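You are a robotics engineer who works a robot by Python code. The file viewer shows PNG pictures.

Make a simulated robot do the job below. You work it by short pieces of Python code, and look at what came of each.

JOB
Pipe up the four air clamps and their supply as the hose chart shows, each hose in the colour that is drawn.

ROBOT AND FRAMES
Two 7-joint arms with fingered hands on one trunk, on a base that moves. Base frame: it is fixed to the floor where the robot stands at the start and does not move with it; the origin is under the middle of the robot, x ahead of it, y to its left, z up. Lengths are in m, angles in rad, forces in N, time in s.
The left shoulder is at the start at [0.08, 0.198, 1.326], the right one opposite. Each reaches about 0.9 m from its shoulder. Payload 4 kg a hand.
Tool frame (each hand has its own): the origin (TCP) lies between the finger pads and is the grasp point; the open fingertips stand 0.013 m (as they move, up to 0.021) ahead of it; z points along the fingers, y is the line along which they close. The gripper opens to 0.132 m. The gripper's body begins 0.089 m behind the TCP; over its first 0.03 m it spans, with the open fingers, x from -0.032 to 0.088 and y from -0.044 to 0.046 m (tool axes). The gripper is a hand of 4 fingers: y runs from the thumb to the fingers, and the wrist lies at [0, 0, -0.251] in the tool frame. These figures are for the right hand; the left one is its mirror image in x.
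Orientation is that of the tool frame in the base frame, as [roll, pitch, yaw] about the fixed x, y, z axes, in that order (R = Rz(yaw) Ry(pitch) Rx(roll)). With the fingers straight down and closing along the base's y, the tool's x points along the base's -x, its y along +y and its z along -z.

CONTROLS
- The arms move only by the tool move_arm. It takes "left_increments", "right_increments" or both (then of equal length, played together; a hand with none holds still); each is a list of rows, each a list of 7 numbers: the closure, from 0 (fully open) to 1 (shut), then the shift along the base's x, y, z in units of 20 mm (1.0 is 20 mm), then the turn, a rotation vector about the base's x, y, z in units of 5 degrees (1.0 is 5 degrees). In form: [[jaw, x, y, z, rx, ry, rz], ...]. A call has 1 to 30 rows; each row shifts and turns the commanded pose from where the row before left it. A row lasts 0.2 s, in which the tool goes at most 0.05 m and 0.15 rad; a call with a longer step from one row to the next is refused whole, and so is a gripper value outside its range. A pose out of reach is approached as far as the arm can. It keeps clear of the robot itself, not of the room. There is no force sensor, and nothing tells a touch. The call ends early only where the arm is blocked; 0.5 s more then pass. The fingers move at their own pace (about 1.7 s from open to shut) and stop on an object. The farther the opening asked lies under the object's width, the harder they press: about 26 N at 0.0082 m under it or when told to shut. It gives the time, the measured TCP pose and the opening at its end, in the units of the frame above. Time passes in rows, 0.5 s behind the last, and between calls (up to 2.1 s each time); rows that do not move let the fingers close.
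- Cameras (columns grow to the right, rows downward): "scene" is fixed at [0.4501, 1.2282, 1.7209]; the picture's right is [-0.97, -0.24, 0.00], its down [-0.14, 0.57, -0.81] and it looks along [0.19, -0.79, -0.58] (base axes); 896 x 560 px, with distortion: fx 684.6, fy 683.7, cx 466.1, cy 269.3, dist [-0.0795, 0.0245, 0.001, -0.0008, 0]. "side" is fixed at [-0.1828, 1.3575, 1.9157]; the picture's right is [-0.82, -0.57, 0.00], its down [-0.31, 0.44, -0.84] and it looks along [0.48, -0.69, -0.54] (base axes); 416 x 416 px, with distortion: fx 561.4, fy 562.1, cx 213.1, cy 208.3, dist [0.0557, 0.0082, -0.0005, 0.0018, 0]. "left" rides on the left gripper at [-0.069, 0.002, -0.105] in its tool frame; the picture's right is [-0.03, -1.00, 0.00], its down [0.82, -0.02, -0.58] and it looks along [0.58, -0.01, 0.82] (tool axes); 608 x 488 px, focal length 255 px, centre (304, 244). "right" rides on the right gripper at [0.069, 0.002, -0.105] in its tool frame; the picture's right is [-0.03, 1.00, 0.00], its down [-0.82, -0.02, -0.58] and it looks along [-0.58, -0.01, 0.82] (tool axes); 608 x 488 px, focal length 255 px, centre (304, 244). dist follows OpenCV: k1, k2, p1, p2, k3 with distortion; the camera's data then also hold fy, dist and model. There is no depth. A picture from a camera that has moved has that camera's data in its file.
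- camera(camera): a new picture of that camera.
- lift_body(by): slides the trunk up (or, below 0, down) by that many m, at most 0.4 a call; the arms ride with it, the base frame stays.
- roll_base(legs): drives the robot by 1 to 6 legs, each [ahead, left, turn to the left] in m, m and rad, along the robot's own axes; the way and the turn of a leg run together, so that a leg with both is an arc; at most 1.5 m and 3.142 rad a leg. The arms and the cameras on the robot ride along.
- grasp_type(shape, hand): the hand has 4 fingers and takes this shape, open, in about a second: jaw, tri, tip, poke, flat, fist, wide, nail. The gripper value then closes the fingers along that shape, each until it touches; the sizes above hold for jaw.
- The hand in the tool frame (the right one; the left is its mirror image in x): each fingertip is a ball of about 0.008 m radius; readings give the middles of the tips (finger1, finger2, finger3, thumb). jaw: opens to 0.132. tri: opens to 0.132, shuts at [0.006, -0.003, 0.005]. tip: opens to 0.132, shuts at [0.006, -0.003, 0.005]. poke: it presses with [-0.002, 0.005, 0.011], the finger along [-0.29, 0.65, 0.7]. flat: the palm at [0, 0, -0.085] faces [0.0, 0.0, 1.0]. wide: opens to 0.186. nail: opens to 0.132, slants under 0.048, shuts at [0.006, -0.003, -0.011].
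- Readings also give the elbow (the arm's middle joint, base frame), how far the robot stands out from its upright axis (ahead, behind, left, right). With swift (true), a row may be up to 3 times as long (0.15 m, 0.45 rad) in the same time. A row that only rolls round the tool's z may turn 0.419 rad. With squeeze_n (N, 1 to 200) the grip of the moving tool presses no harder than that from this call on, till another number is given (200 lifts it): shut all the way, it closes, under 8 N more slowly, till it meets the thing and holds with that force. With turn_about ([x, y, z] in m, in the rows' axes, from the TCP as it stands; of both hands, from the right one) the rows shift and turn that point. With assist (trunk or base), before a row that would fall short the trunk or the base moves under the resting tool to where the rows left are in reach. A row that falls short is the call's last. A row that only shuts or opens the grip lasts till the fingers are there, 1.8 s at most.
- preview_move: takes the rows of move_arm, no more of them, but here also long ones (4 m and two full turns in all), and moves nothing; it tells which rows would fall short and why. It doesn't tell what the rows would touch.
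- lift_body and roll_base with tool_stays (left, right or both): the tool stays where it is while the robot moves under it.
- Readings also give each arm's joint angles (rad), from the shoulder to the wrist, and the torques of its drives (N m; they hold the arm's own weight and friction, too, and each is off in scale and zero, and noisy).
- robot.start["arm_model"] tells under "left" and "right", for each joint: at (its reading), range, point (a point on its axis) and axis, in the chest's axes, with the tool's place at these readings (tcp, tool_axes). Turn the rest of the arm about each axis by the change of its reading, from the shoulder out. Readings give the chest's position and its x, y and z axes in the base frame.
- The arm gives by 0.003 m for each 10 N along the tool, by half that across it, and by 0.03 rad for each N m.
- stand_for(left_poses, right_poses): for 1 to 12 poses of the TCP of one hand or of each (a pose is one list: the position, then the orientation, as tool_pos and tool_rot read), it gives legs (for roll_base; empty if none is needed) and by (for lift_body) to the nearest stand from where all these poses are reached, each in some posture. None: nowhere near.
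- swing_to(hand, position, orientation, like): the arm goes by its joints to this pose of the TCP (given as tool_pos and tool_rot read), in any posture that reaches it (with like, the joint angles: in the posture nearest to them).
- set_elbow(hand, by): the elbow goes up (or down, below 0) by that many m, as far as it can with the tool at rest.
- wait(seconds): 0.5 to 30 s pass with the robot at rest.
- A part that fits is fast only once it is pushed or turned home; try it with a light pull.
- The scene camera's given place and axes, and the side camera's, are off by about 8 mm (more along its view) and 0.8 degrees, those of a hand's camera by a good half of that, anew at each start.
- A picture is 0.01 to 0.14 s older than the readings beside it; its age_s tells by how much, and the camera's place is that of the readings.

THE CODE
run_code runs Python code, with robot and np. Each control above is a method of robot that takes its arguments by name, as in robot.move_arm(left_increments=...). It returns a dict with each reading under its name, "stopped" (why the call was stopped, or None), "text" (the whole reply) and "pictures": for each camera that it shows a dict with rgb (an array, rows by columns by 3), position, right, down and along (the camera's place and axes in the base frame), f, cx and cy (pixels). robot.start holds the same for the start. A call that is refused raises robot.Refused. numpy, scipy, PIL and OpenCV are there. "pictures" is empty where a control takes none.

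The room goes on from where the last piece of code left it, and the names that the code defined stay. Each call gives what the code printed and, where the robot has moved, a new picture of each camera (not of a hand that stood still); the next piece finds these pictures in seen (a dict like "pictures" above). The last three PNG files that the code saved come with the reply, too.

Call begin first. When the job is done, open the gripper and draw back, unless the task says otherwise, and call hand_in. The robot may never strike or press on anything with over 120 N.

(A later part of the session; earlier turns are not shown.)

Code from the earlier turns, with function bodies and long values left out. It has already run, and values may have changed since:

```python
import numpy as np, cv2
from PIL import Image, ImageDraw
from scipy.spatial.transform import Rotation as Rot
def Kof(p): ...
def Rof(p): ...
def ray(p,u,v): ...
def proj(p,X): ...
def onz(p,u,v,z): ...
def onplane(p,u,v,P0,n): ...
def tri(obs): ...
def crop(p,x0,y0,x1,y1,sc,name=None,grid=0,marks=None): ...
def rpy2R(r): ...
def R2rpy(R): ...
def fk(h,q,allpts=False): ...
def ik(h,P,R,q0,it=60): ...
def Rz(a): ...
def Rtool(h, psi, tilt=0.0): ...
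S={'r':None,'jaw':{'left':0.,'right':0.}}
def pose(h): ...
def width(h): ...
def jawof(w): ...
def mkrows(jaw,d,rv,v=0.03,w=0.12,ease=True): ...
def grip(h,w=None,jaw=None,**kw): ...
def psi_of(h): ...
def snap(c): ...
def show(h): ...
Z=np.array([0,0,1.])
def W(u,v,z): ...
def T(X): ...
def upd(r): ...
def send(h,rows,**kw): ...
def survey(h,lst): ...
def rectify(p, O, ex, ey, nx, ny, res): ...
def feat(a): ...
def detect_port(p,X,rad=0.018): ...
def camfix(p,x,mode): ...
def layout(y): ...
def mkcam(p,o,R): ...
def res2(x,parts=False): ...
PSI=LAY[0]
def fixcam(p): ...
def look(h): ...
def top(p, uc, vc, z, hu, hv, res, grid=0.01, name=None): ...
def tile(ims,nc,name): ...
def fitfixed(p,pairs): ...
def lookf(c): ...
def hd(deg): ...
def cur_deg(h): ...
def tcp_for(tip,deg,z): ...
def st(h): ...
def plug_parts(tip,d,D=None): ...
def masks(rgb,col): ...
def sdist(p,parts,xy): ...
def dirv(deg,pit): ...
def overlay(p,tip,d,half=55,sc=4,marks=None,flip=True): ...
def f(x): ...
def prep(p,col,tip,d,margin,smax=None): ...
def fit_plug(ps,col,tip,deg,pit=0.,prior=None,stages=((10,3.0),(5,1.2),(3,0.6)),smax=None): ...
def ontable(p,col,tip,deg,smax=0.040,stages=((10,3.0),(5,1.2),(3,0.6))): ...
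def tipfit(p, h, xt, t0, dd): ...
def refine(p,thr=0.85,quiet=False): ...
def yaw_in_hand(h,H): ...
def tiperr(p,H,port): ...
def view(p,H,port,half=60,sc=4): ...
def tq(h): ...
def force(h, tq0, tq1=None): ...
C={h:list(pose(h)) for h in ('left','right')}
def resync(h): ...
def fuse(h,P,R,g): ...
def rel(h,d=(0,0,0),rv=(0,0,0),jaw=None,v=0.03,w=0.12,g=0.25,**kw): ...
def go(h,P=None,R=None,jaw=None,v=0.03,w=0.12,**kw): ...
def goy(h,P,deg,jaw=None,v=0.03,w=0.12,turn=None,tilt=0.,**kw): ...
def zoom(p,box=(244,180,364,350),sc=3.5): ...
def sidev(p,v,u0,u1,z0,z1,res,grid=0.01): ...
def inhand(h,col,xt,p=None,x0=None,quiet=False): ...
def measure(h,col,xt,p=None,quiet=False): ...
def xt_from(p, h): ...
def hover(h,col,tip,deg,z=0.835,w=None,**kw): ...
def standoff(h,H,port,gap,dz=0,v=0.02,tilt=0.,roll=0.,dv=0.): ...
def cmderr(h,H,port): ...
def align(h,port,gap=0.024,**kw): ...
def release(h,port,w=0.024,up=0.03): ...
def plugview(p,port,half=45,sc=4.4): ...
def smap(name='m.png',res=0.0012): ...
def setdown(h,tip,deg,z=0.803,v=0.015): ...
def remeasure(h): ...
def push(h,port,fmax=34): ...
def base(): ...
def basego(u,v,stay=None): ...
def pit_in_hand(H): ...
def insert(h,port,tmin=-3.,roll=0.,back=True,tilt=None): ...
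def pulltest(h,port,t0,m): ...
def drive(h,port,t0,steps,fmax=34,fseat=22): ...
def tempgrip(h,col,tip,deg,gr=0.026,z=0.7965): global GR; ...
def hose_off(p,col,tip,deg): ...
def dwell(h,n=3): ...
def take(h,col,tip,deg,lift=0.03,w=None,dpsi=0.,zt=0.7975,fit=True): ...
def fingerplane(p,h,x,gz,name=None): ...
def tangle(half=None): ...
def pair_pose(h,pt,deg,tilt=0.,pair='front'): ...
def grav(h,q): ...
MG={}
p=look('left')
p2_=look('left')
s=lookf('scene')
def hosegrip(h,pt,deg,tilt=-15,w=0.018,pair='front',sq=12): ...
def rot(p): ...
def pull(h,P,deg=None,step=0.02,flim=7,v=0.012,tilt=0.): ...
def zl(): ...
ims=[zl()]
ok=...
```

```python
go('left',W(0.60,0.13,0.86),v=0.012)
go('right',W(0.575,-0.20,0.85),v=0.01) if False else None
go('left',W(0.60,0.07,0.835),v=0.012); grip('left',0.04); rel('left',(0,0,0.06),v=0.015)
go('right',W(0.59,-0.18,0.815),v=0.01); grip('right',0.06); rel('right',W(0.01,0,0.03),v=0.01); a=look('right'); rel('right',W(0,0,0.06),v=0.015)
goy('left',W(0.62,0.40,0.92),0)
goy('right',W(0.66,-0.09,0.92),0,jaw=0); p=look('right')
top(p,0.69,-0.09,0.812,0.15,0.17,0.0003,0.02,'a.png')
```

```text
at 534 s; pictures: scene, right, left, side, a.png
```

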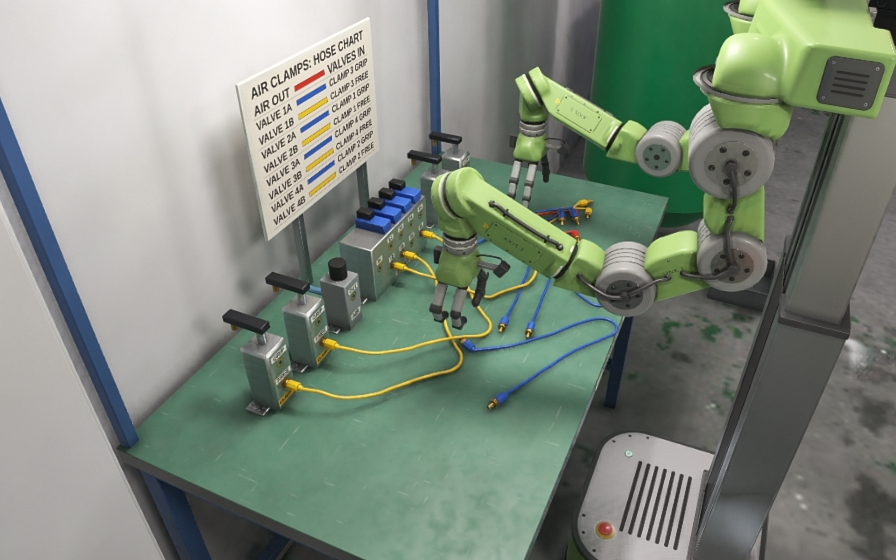

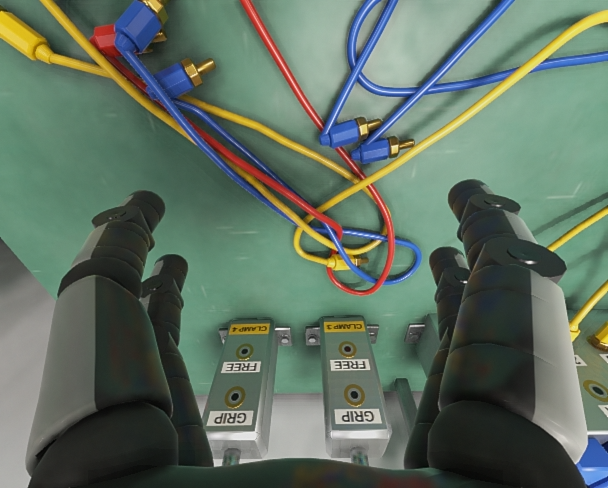

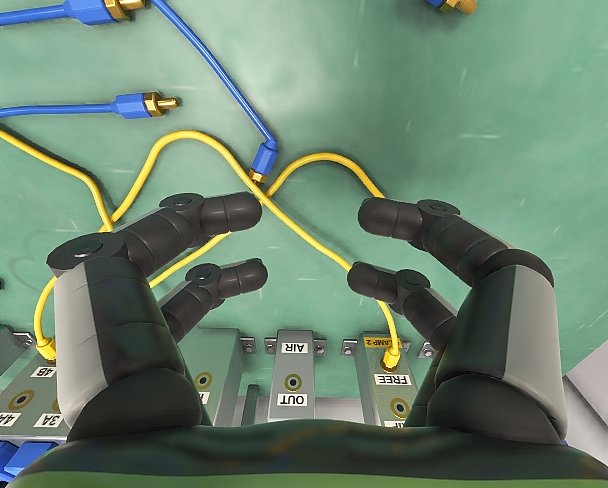

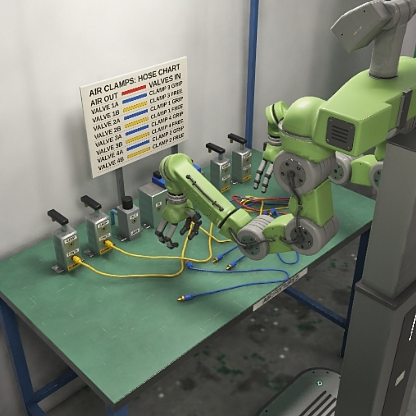

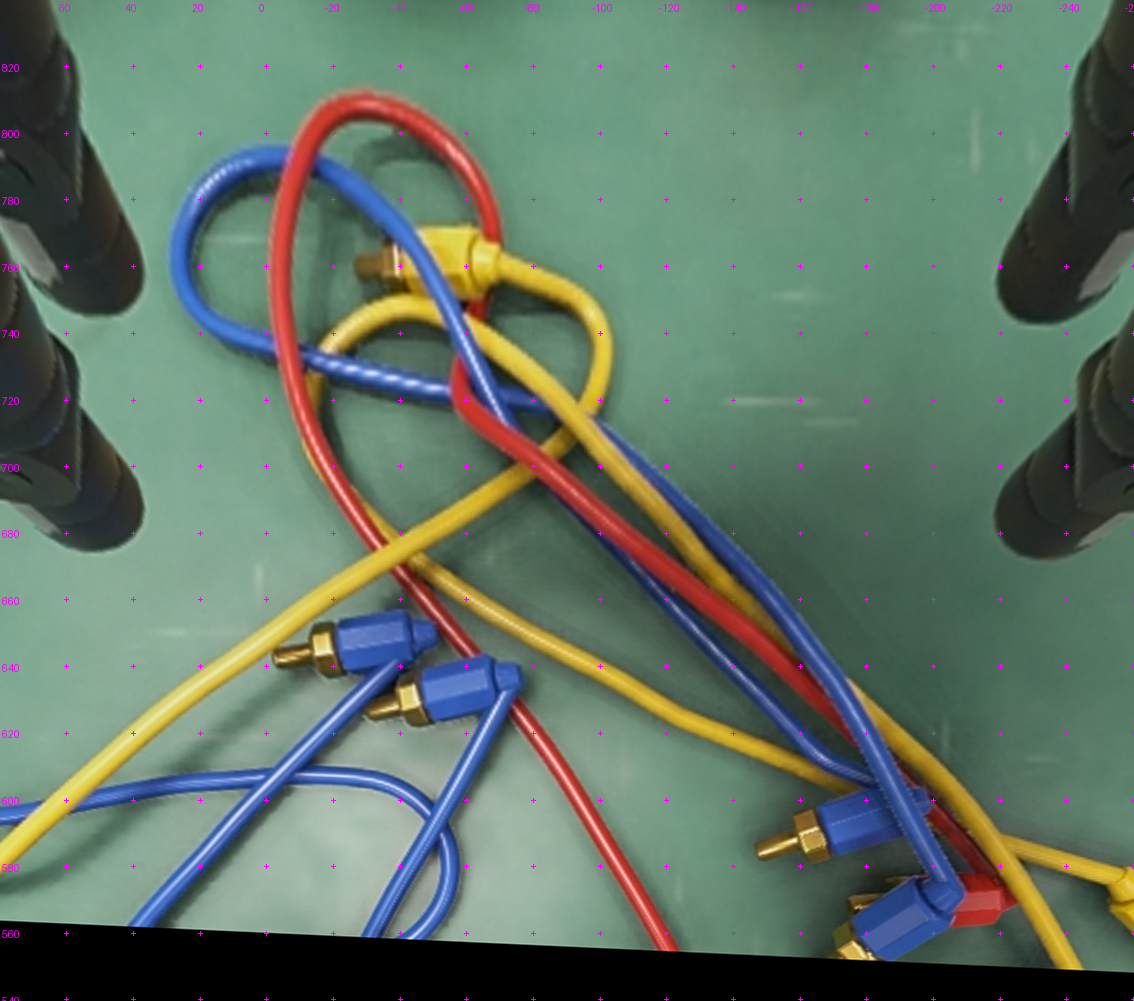

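```python
def colmask(rgb,col):
    a=rgb.astype('f'); R,G,B=a[...,0],a[...,1],a[...,2]; s=R+G+B+20
    if col=='yellow': return ((G-B)/s>0.17)&(R>=G*0.97)
    if col=='red': return ((R-G)/s>0.22)
    if col=='blue': return ((B-G)/s>0.12)
def depth_of(pa,uv,zref,pbs,col):
    X=W(uv[0],uv[1],zref); o=pa['position']; zs=np.arange(0.801,0.885,0.001)
    Xs=o+(X-o)*((zs-o[2])/(zref-o[2]))[:,None]; hit=np.ones(len(zs),bool)
    for pb in pbs:
        q=proj(pb,Xs).round().astype(int); m=colmask(pb['rgb'],col)
        hit&=m[np.clip(q[:,1],0,m.shape[0]-1),np.clip(q[:,0],0,m.shape[1]-1)]
    runs=np.split(np.where(hit)[0],np.where(np.diff(np.where(hit)[0])>1)[0]+1)
    out=[(T(Xs[r].mean(0)).round(4).tolist(),len(r)) for r in runs if len(r)]; print(uv,col,out); return out
pa=p
goy('right',W(0.72,-0.19,0.91),35); pb=look('right')
for uv in ((0.737,-0.1005),(0.752,-0.092),(0.759,-0.076),(0.66,0.01),(0.63,0.028)): depth_of(pa,uv,0.812,[pb],'yellow')
depth_of(pa,(0.68,-0.103),0.812,[pb],'red'); depth_of(pa,(0.68,-0.132),0.812,[pb],'blue');depth_of(pa,(0.765,-0.046),0.812,[pb],'blue')
crop(pb,200,120,480,380,3.5).rotate(180).save('a.png')
```

```text
(0.737, -0.1005) yellow [([0.743, -0.1011, 0.8035], 6), ([0.7152, -0.0983, 0.843], 5)]
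(0.752, -0.092) yellow [([0.7605, -0.0924, 0.801], 1), ([0.7539, -0.0921, 0.8095], 14), ([0.7249, -0.0909, 0.847], 7)]
(0.759, -0.076) yellow [([0.7501, -0.0765, 0.823], 29), ([0.7275, -0.0777, 0.851], 3), ([0.7199, -0.0781, 0.8605], 8)]
(0.66, 0.01) yellow []
(0.63, 0.028) yellow [([0.629, 0.0253, 0.817], 33)]
(0.68, -0.103) red [([0.6748, -0.102, 0.824], 3), ([0.6729, -0.1016, 0.8285], 2)]
(0.68, -0.132) blue [([0.6765, -0.1302, 0.82], 7)]
(0.765, -0.046) blue [([0.7554, -0.0481, 0.8235], 6)]
at 536 s; pictures: scene, right, side, a.png
```

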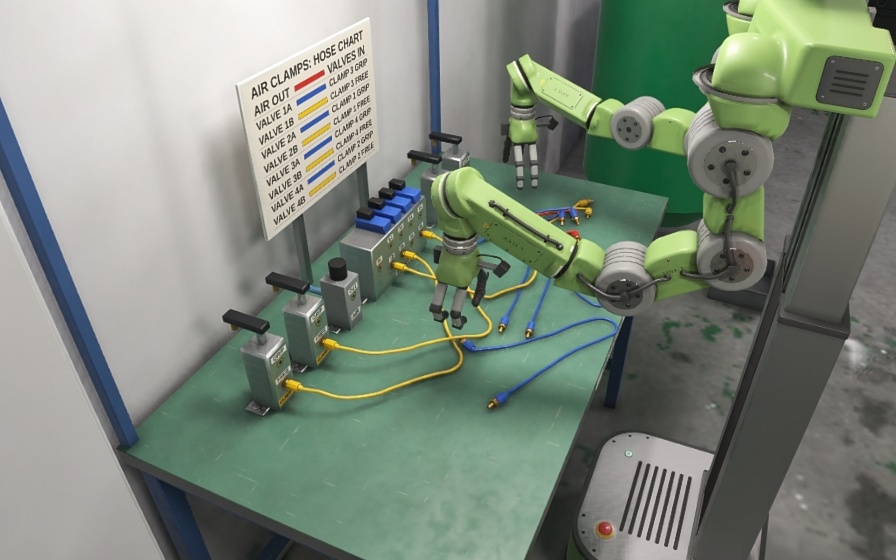

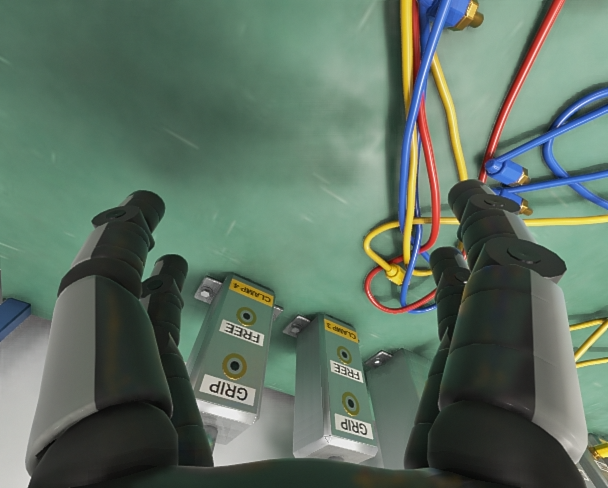

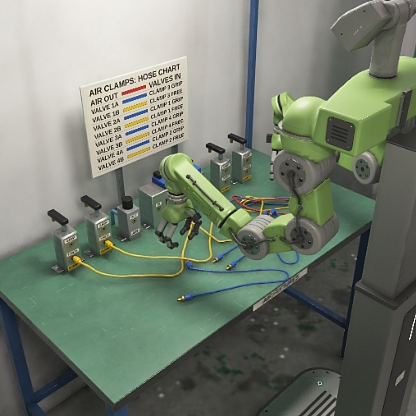

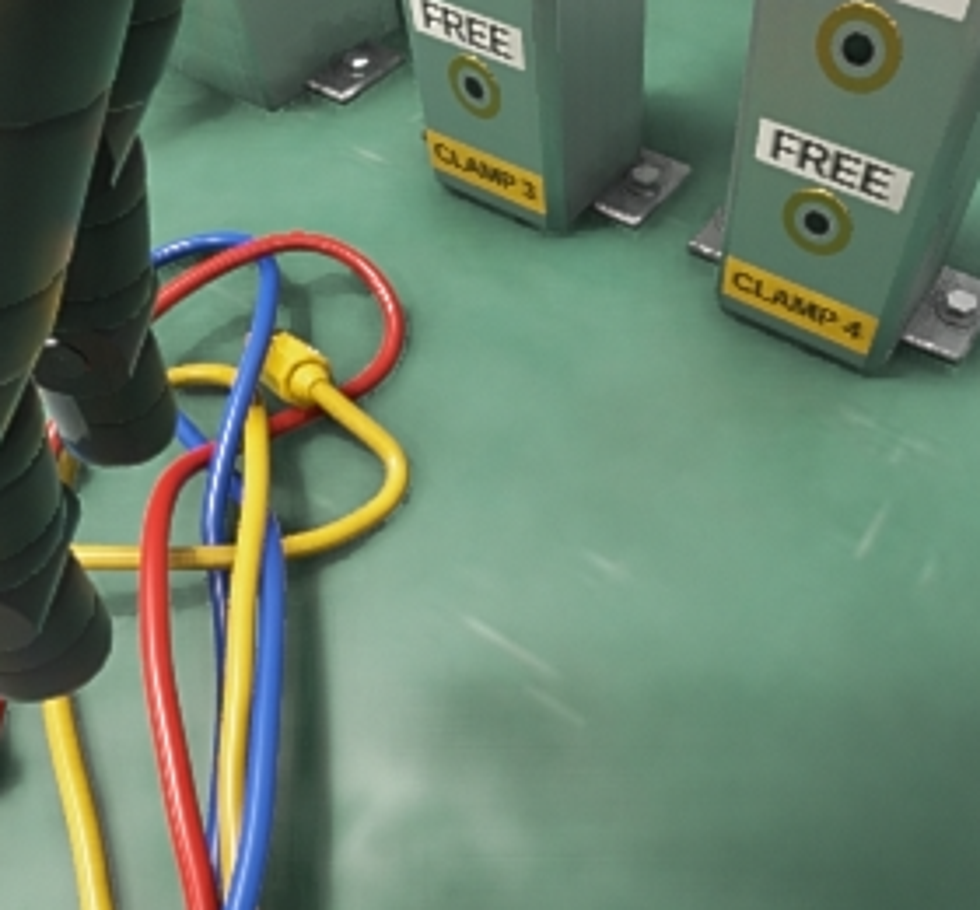

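```python
print(S['r']['right_fingertips'])
def finger_pose(h,pt,deg,side,pair,tilt=0.,roll=0.):
    # pose that puts one fingertip (side +1: left of the heading) at pt
    R=Rot.from_rotvec(hd(deg)*np.radians(roll)).as_matrix()@Rtool(h,PSI+np.radians(deg),np.radians(tilt))
    sg=1 if h=='left' else -1
    tips=np.array(S['r'][h+'_fingertips']); y=np.abs(tips[:,1]).mean(); z=tips[:,2].mean()
    loc=np.array([sg*0.018*(1 if pair=='front' else -1),-sg*side*y,z])
    return W(*pt)-R@loc,R
h='right'
P,R=finger_pose(h,(0.742,-0.087,0.86),-20,1,'rear',tilt=8,roll=-4); go(h,P,R); a=look(h)
go(h,finger_pose(h,(0.742,-0.087,0.825),-20,1,'rear',8,-4)[0],v=0.01); t0=tq(h)
for z in (0.818,0.813,0.8105):
    go(h,finger_pose(h,(0.742,-0.087,z),-20,1,'rear',8,-4)[0],g=0); F=force(h,t0); print(z,F.round(1))
    if F[2]<-3: break
b=look(h)
ok=pull(h,C[h][0]+W(0.0,-0.06,0),step=0.012,flim=5); c=look(h)
tile([rot(a),rot(b),rot(c)],3,'a.png')
```

```text
[[0.0184, 0.0745, 0.0057], [-0.0174, 0.0738, 0.0045], [-0.0172, -0.0741, 0.0052], [0.0185, -0.0742, 0.0045]]
0.818 [ 0.2 -0.1 -1. ]
0.813 [-0.2  0.2 -0.7]
0.8105 [ 0.2  0.1 -0.9]
forces [0.7 0.7 1.3 0.8]
at 545 s; pictures: scene, right, side, a.png
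```

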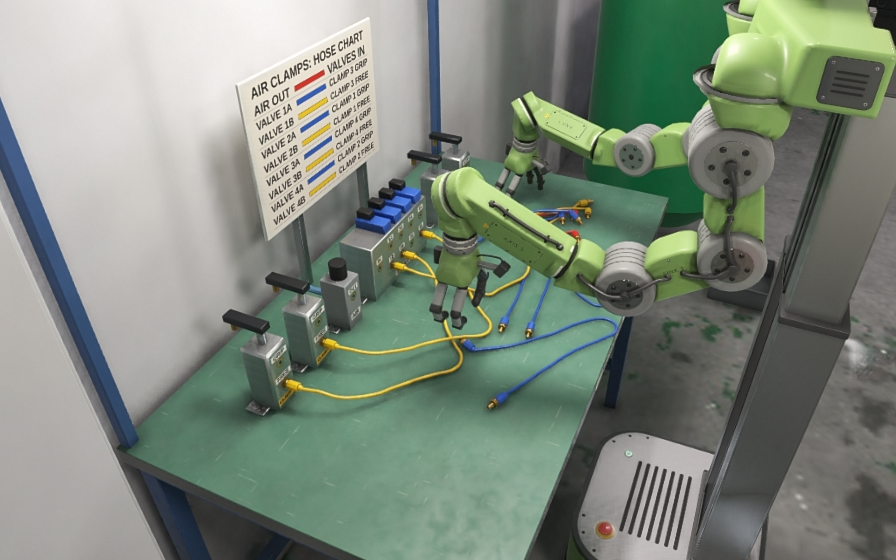

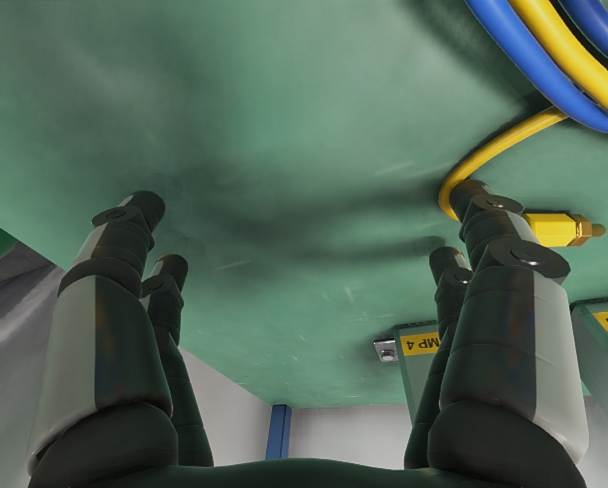

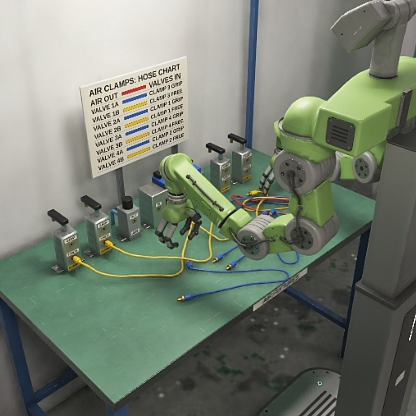

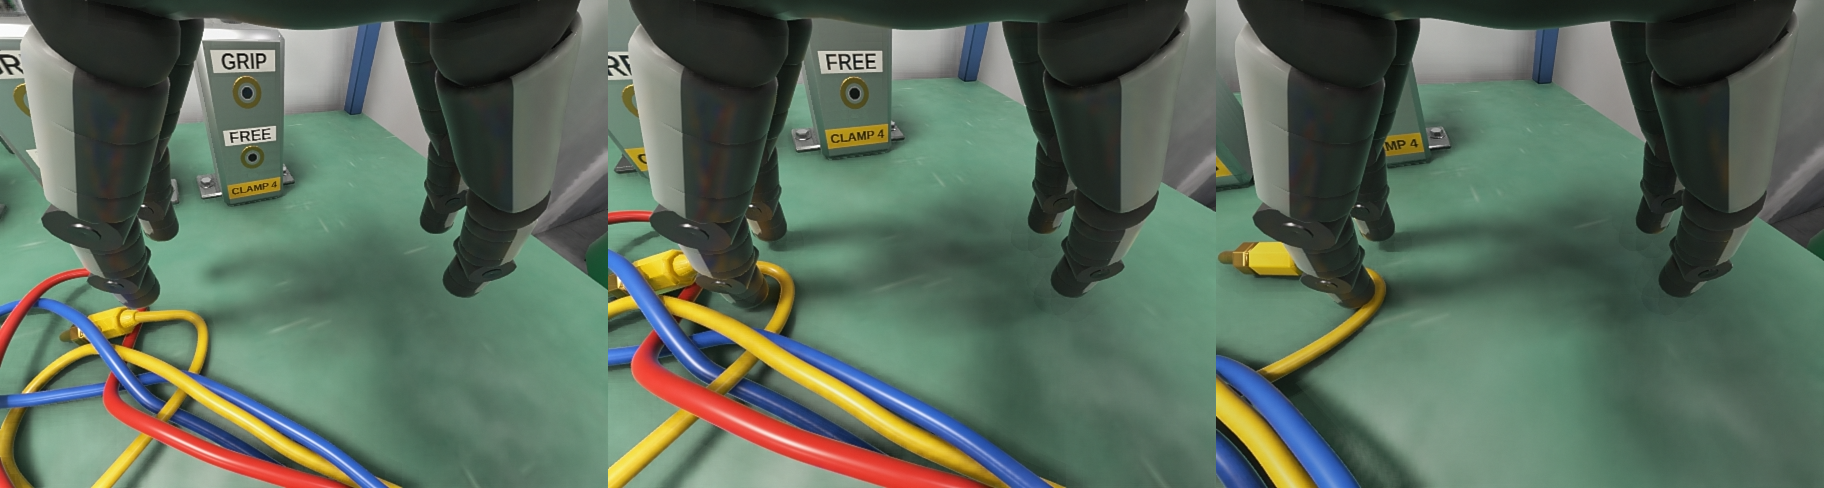

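```python
ok=pull(h,C[h][0]+W(-0.005,-0.05,0),step=0.017,flim=5)
rel(h,W(0,0.006,0.05),v=0.015)
goy(h,W(0.67,-0.11,0.92),0,jaw=0); p=look(h); pa=p
top(p,0.70,-0.11,0.812,0.15,0.17,0.0003,0.02,'a.png')
```

```text
forces [0.9 1.1]
at 551 s; pictures: scene, right, side, a.png
```

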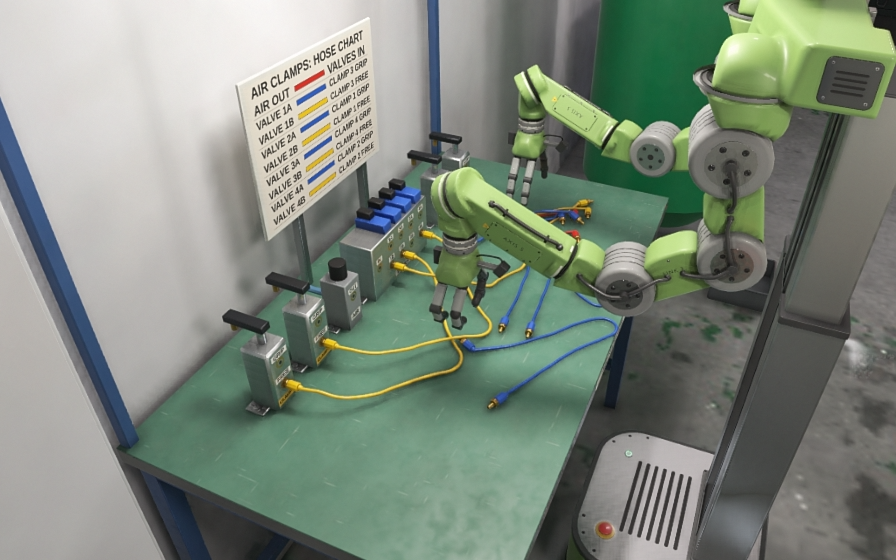

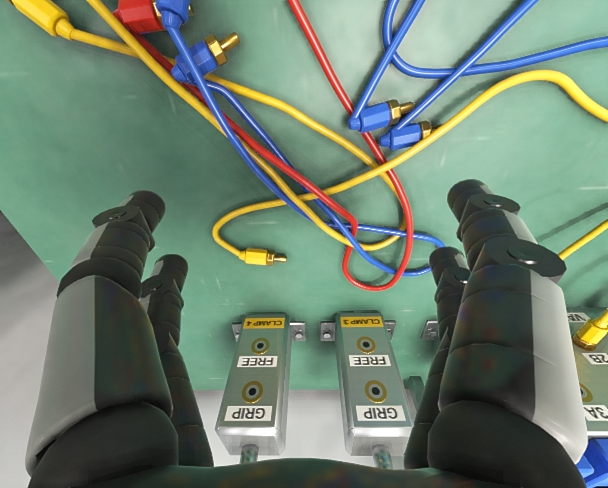

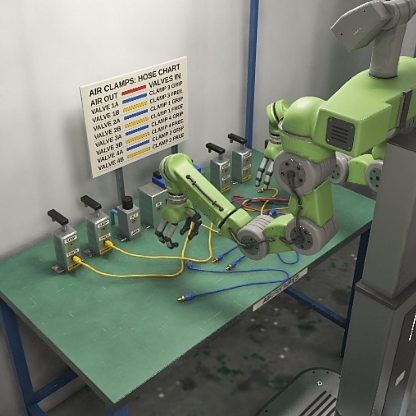

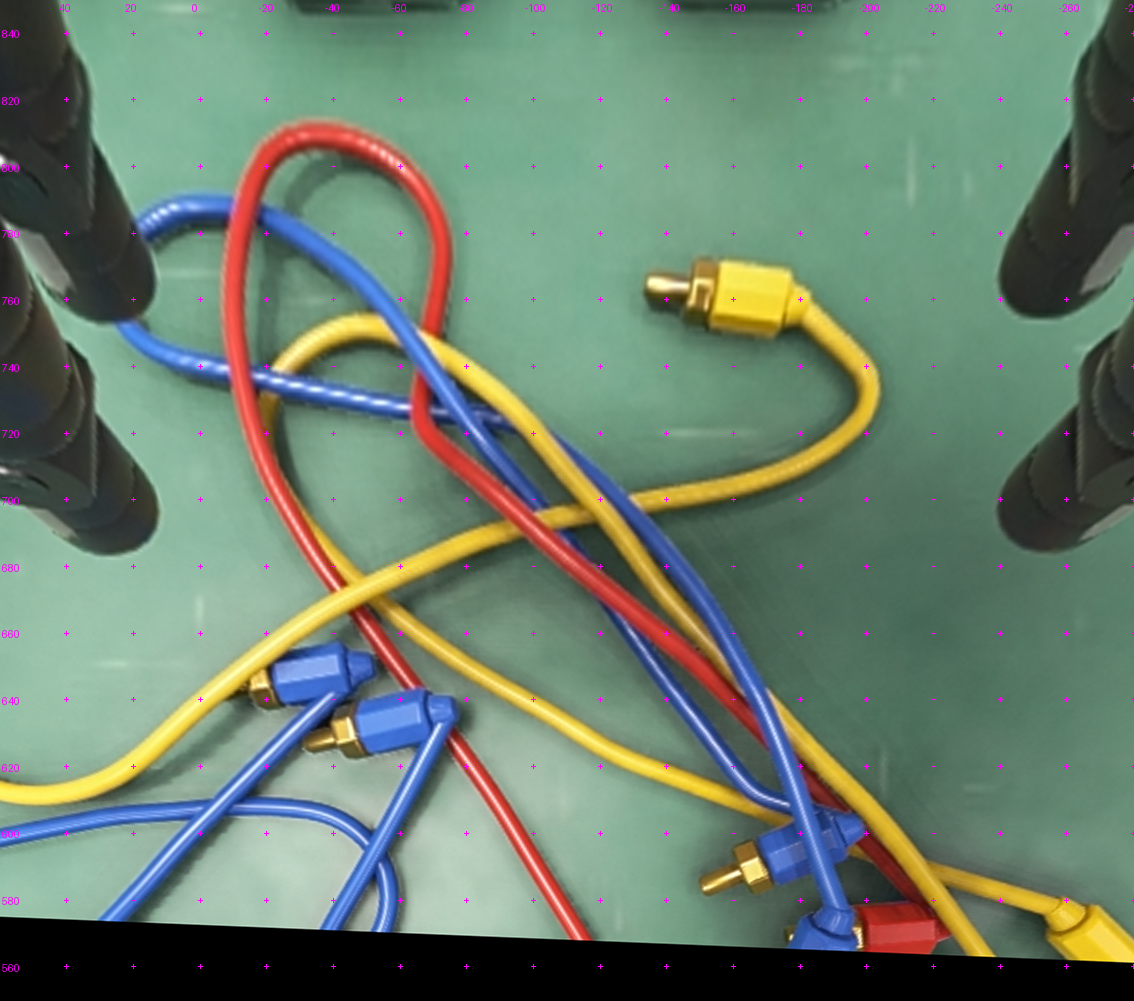

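```python
goy(h,W(0.60,-0.215,0.89),35); pb=look(h)
for uv,c in (((0.65,-0.149),'red'),((0.68,-0.115),'red'),((0.65,-0.164),'blue'),((0.63,-0.175),'blue'),((0.65,-0.138),'blue'),((0.63,-0.153),'blue'),((0.62,-0.19),'yellow'),((0.67,-0.14),'yellow'),((0.66,-0.021),'yellow')): depth_of(pa,uv,0.812,[pb],c)
tile([top(pb,0.63,-0.17,0.812,0.12,0.12,0.0003,0.02),crop(pb,190,60,420,330,3).rotate(180)],2,'a.png')
```

```text
(0.65, -0.149) red [([0.6504, -0.1493, 0.8105], 4), ([0.6486, -0.1478, 0.818], 1), ([0.6472, -0.1466, 0.8235], 8)]
(0.68, -0.115) red [([0.6798, -0.115, 0.8125], 2), ([0.6746, -0.1144, 0.826], 23)]
(0.65, -0.164) blue [([0.6471, -0.1606, 0.824], 7)]
(0.63, -0.175) blue [([0.6277, -0.1697, 0.828], 9), ([0.6254, -0.1643, 0.844], 9)]
(0.65, -0.138) blue [([0.6514, -0.1389, 0.806], 11)]
(0.63, -0.153) blue [([0.6306, -0.154, 0.8075], 14)]
(0.62, -0.19) yellow [([0.6189, -0.1853, 0.8235], 22)]
(0.67, -0.14) yellow [([0.6683, -0.1392, 0.817], 13)]
(0.66, -0.021) yellow [([0.6599, -0.0212, 0.8125], 6)]
at 553 s; pictures: scene, right, side, a.png
```

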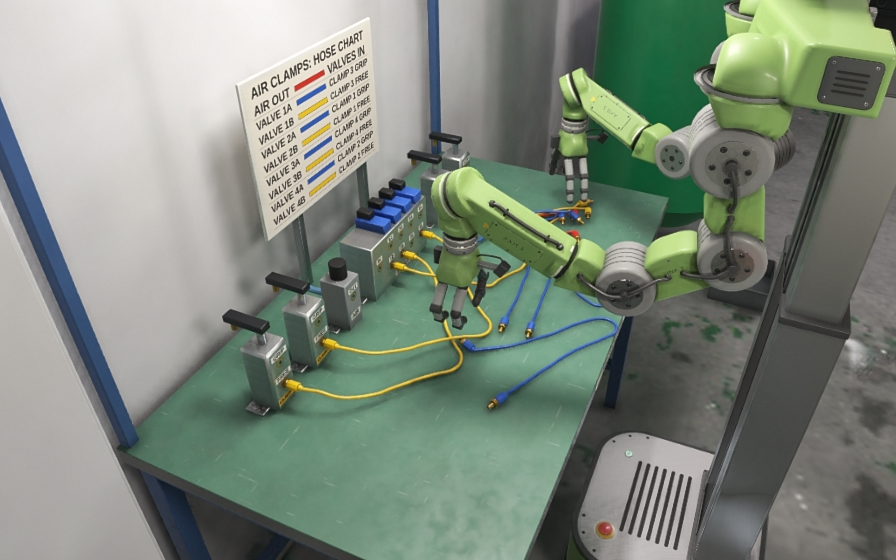

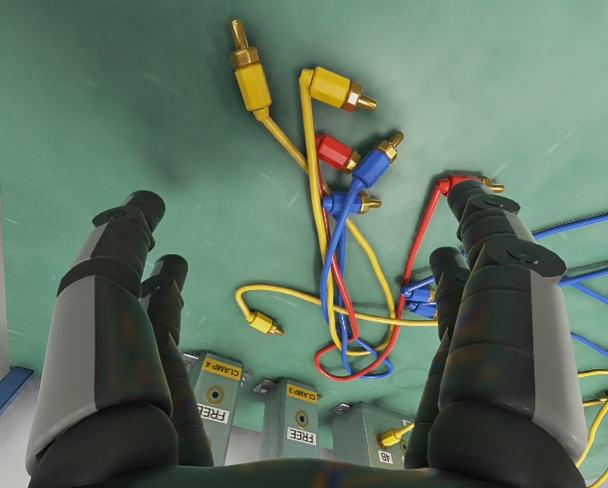

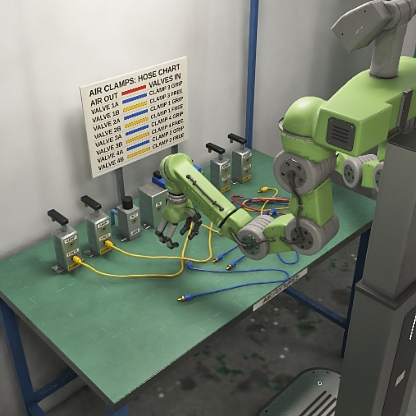

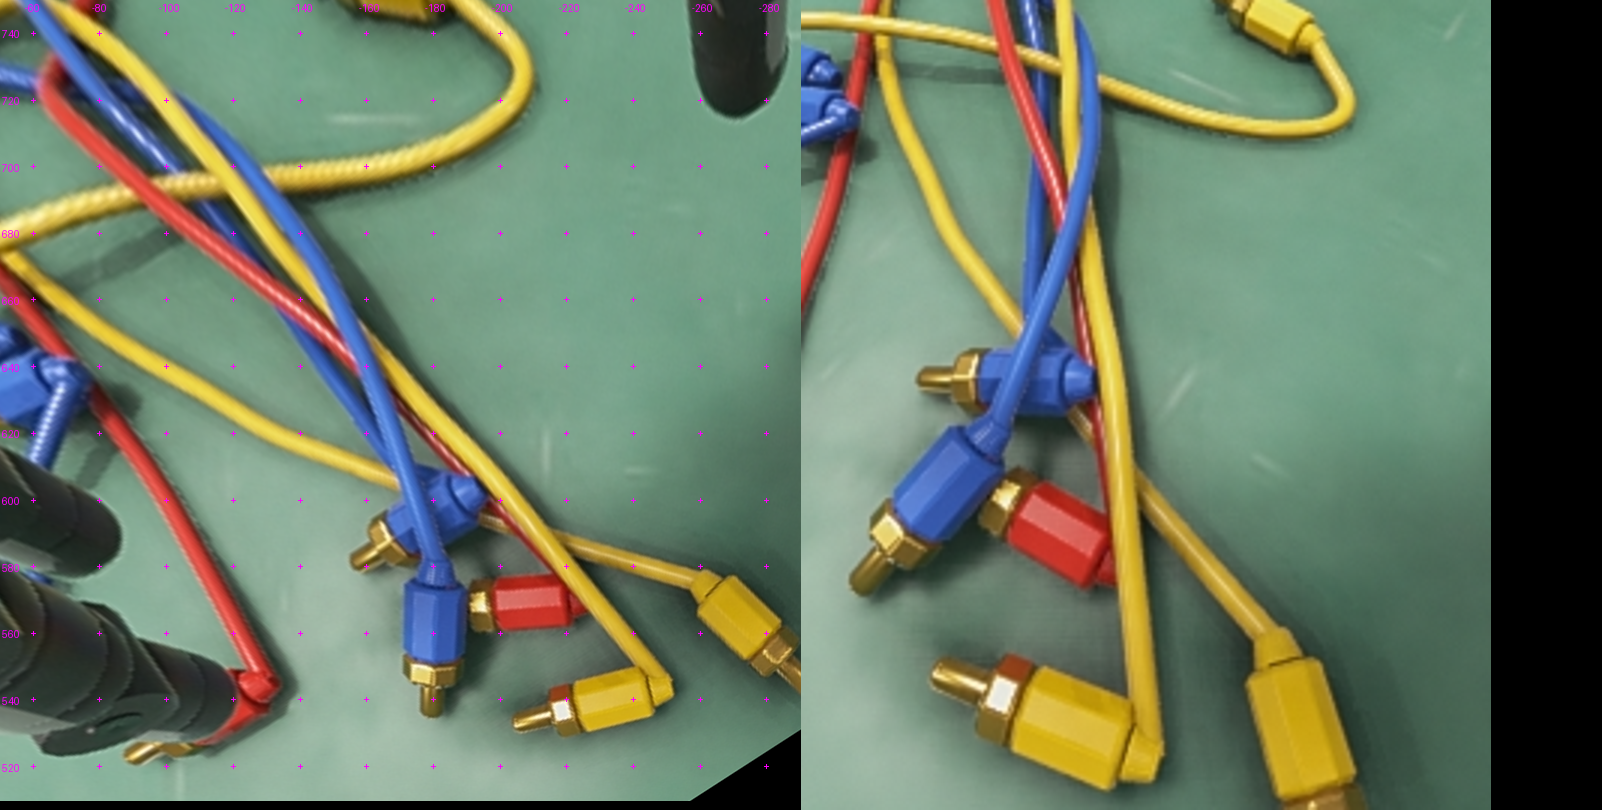

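```python
def pinch(h,pt,deg,w=0.03,sq=12,tilt=0.,pair='front',zs=(0.008,0.003,0)):
    P,R=pair_pose(h,(pt[0],pt[1],pt[2]+0.04),deg,tilt,pair); goy(h,P,deg,jaw=jawof(w),tilt=tilt); a=look(h)
    go(h,pair_pose(h,(pt[0],pt[1],pt[2]+0.016),deg,tilt,pair)[0],v=0.012); t0=tq(h)
    for dz in zs:
        go(h,pair_pose(h,(pt[0],pt[1],pt[2]+dz),deg,tilt,pair)[0],g=0); F=force(h,t0)
        if F[2]<-3.5: break
    grip(h,jaw=1.0,squeeze_n=sq); dwell(h,3); print('dz',dz,'F',F.round(1),'tips',np.array(S['r'][h+'_fingertips'])[:,1])
pinch('right',(0.660,-0.143,0.8185),40,w=0.032); a=look('right')
go('right',W(0.675,-0.135,0.875),v=0.008); b=look('right')
goy('left',W(0.64,0.13,0.90),-110,jaw=0); pl=look('left')
tile([rot(a),rot(b),top(pl,0.66,0.0,0.81,0.11,0.15,0.0005,0.02)],3,'a.png')
```

```text
dz 0 F [ 0.4 -0.  -0.5] tips [ 0.0073  0.0095 -0.0122 -0.0114]
at 567 s; pictures: scene, right, left, side, a.png
```

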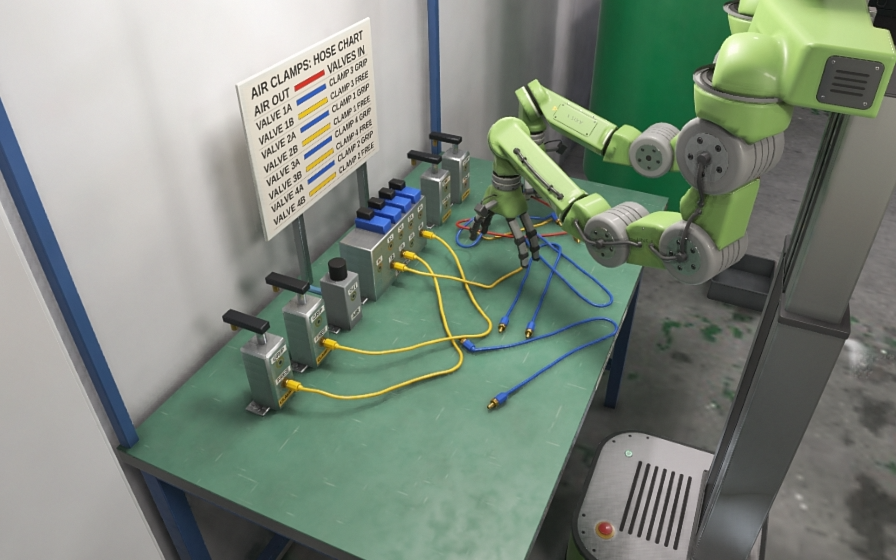

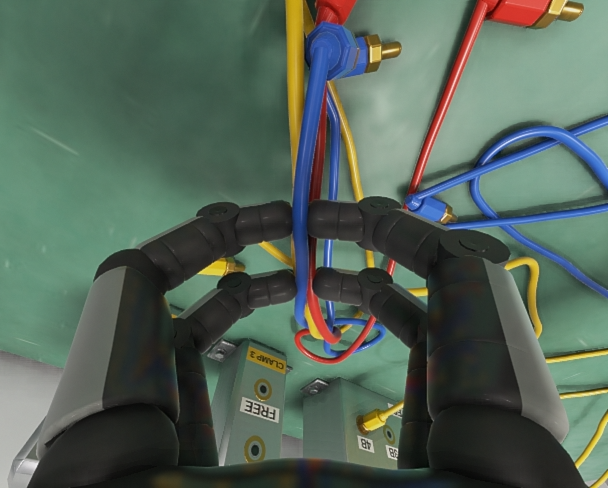

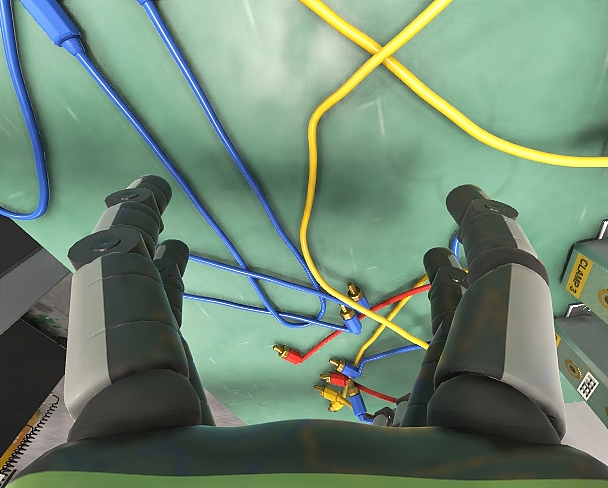

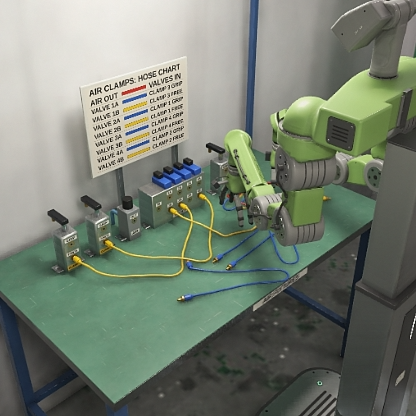

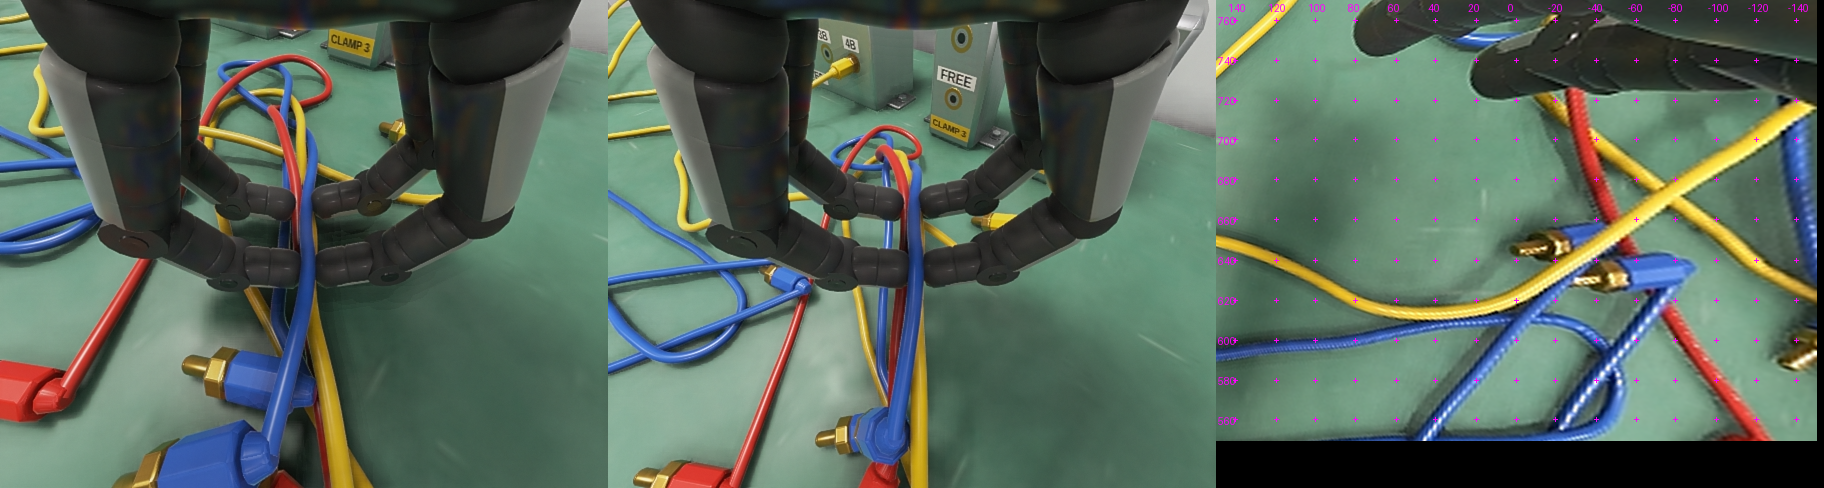

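```python
pinch('left',(0.627,0.10,0.809),-116,w=0.02); ims=[rot(look('left'))]
goy('left',C['left'][0]+W(0.01,0.01,0.05),-105,v=0.01)
ok=pull('left',W(0.68,0.26,0.90),-95,step=0.025,flim=5); ims+=[rot(look('left')),rot(look('right'))]
if ok: ok=pull('left',W(0.69,0.36,0.93),-95,step=0.025,flim=5); ims+=[rot(look('left'))]
tile(ims,2,'a.png')
```

```text
dz 0 F [ 0.9 -0.4 -1.1] tips [ 0.0071  0.008  -0.0069 -0.0072]
forces [0.5 1.  1.3 0.6 0.9]
force [-5.4  3.8  3.7] at [0.6879 0.3399 0.924 ] [0.8 4.3 7.6]
at 587 s; pictures: scene, left, side, a.png
```

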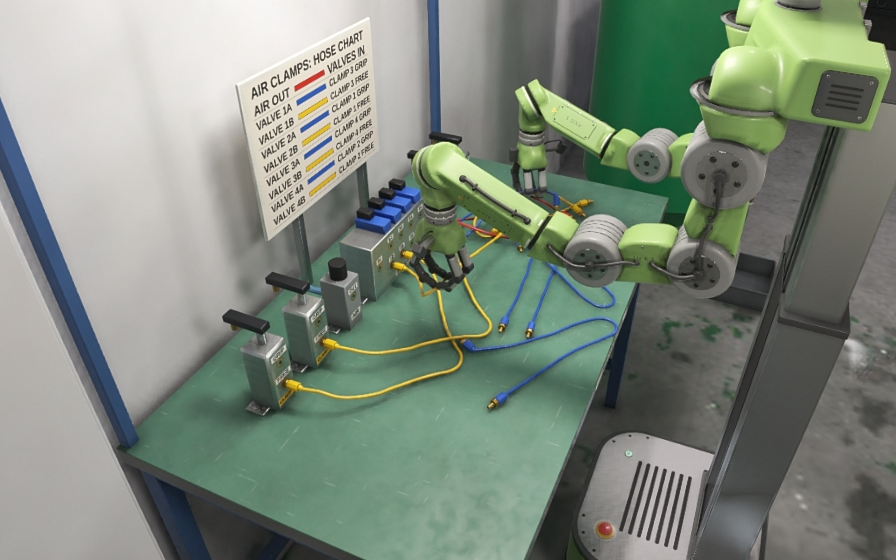

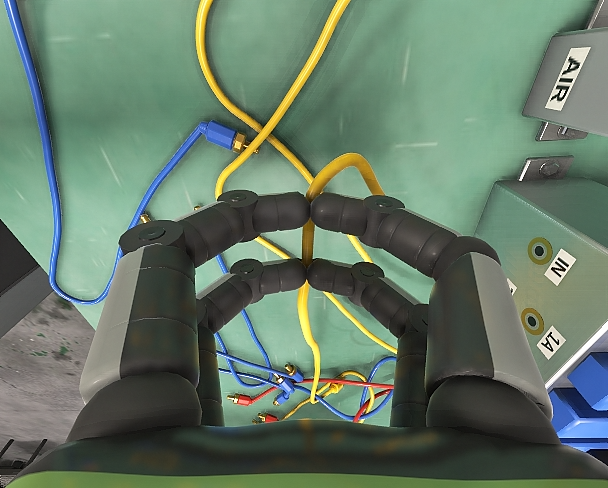

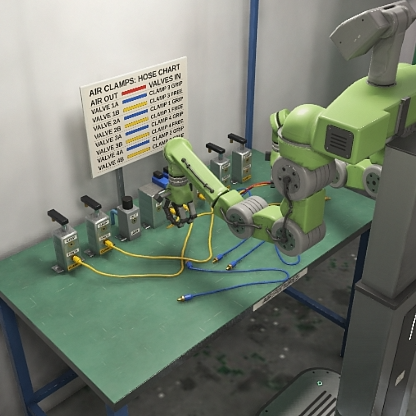

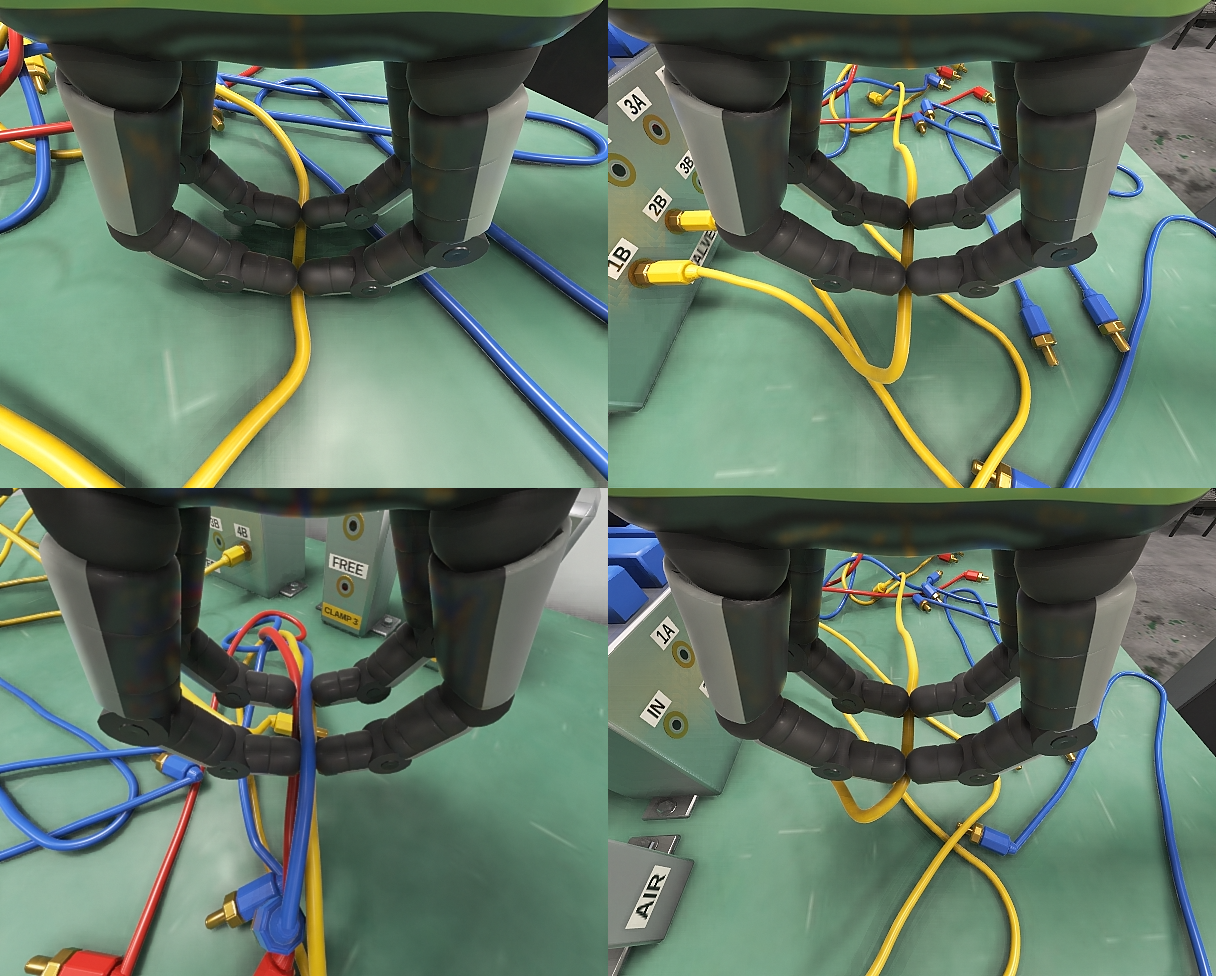

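```python
goy('left',W(0.70,0.335,0.85),-95,v=0.012); grip('left',0.04); rel('left',(0,0,0.06),v=0.015)
goy('left',W(0.68,0.10,0.91),-90,jaw=0); pl=look('left')
tile([top(pl,0.70,0.0,0.81,0.13,0.17,0.00035,0.02)],1,'a.png')
```

```text
at 594 s; pictures: scene, left, side, a.png
```

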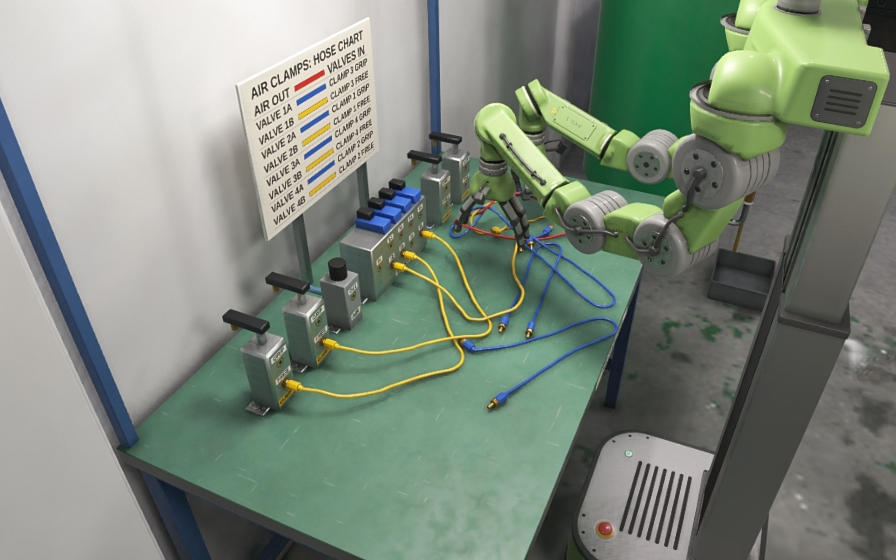

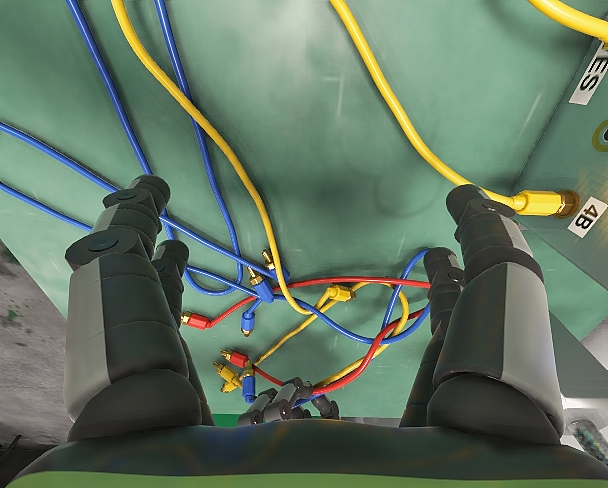

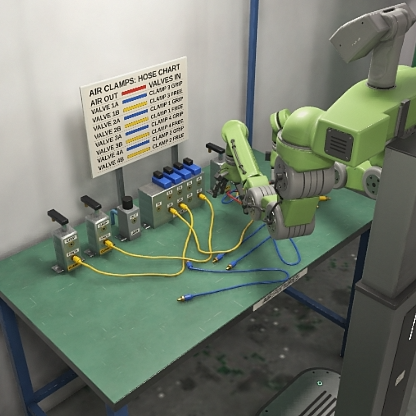

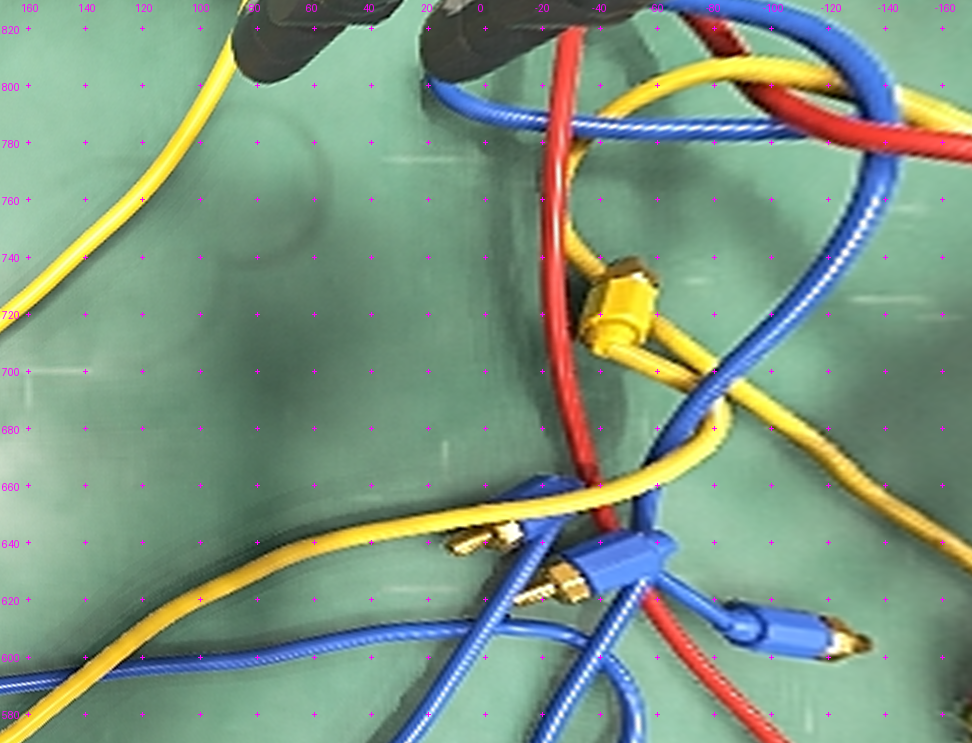

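```python
goy('left',W(0.66,0.33,0.92),-45)
goy('right',W(0.70,-0.19,0.865),75,v=0.01,w=0.08); goy('right',W(0.705,-0.205,0.815),78,v=0.01); grip('right',0.05); rel('right',(0,0,0.06),v=0.012)
goy(h,W(0.65,-0.14,0.93),0,jaw=0); p=look(h); pa=p
top(p,0.69,-0.15,0.812,0.15,0.20,0.00033,0.02,'a.png')
```

```text
at 608 s; pictures: scene, right, left, side, a.png
```

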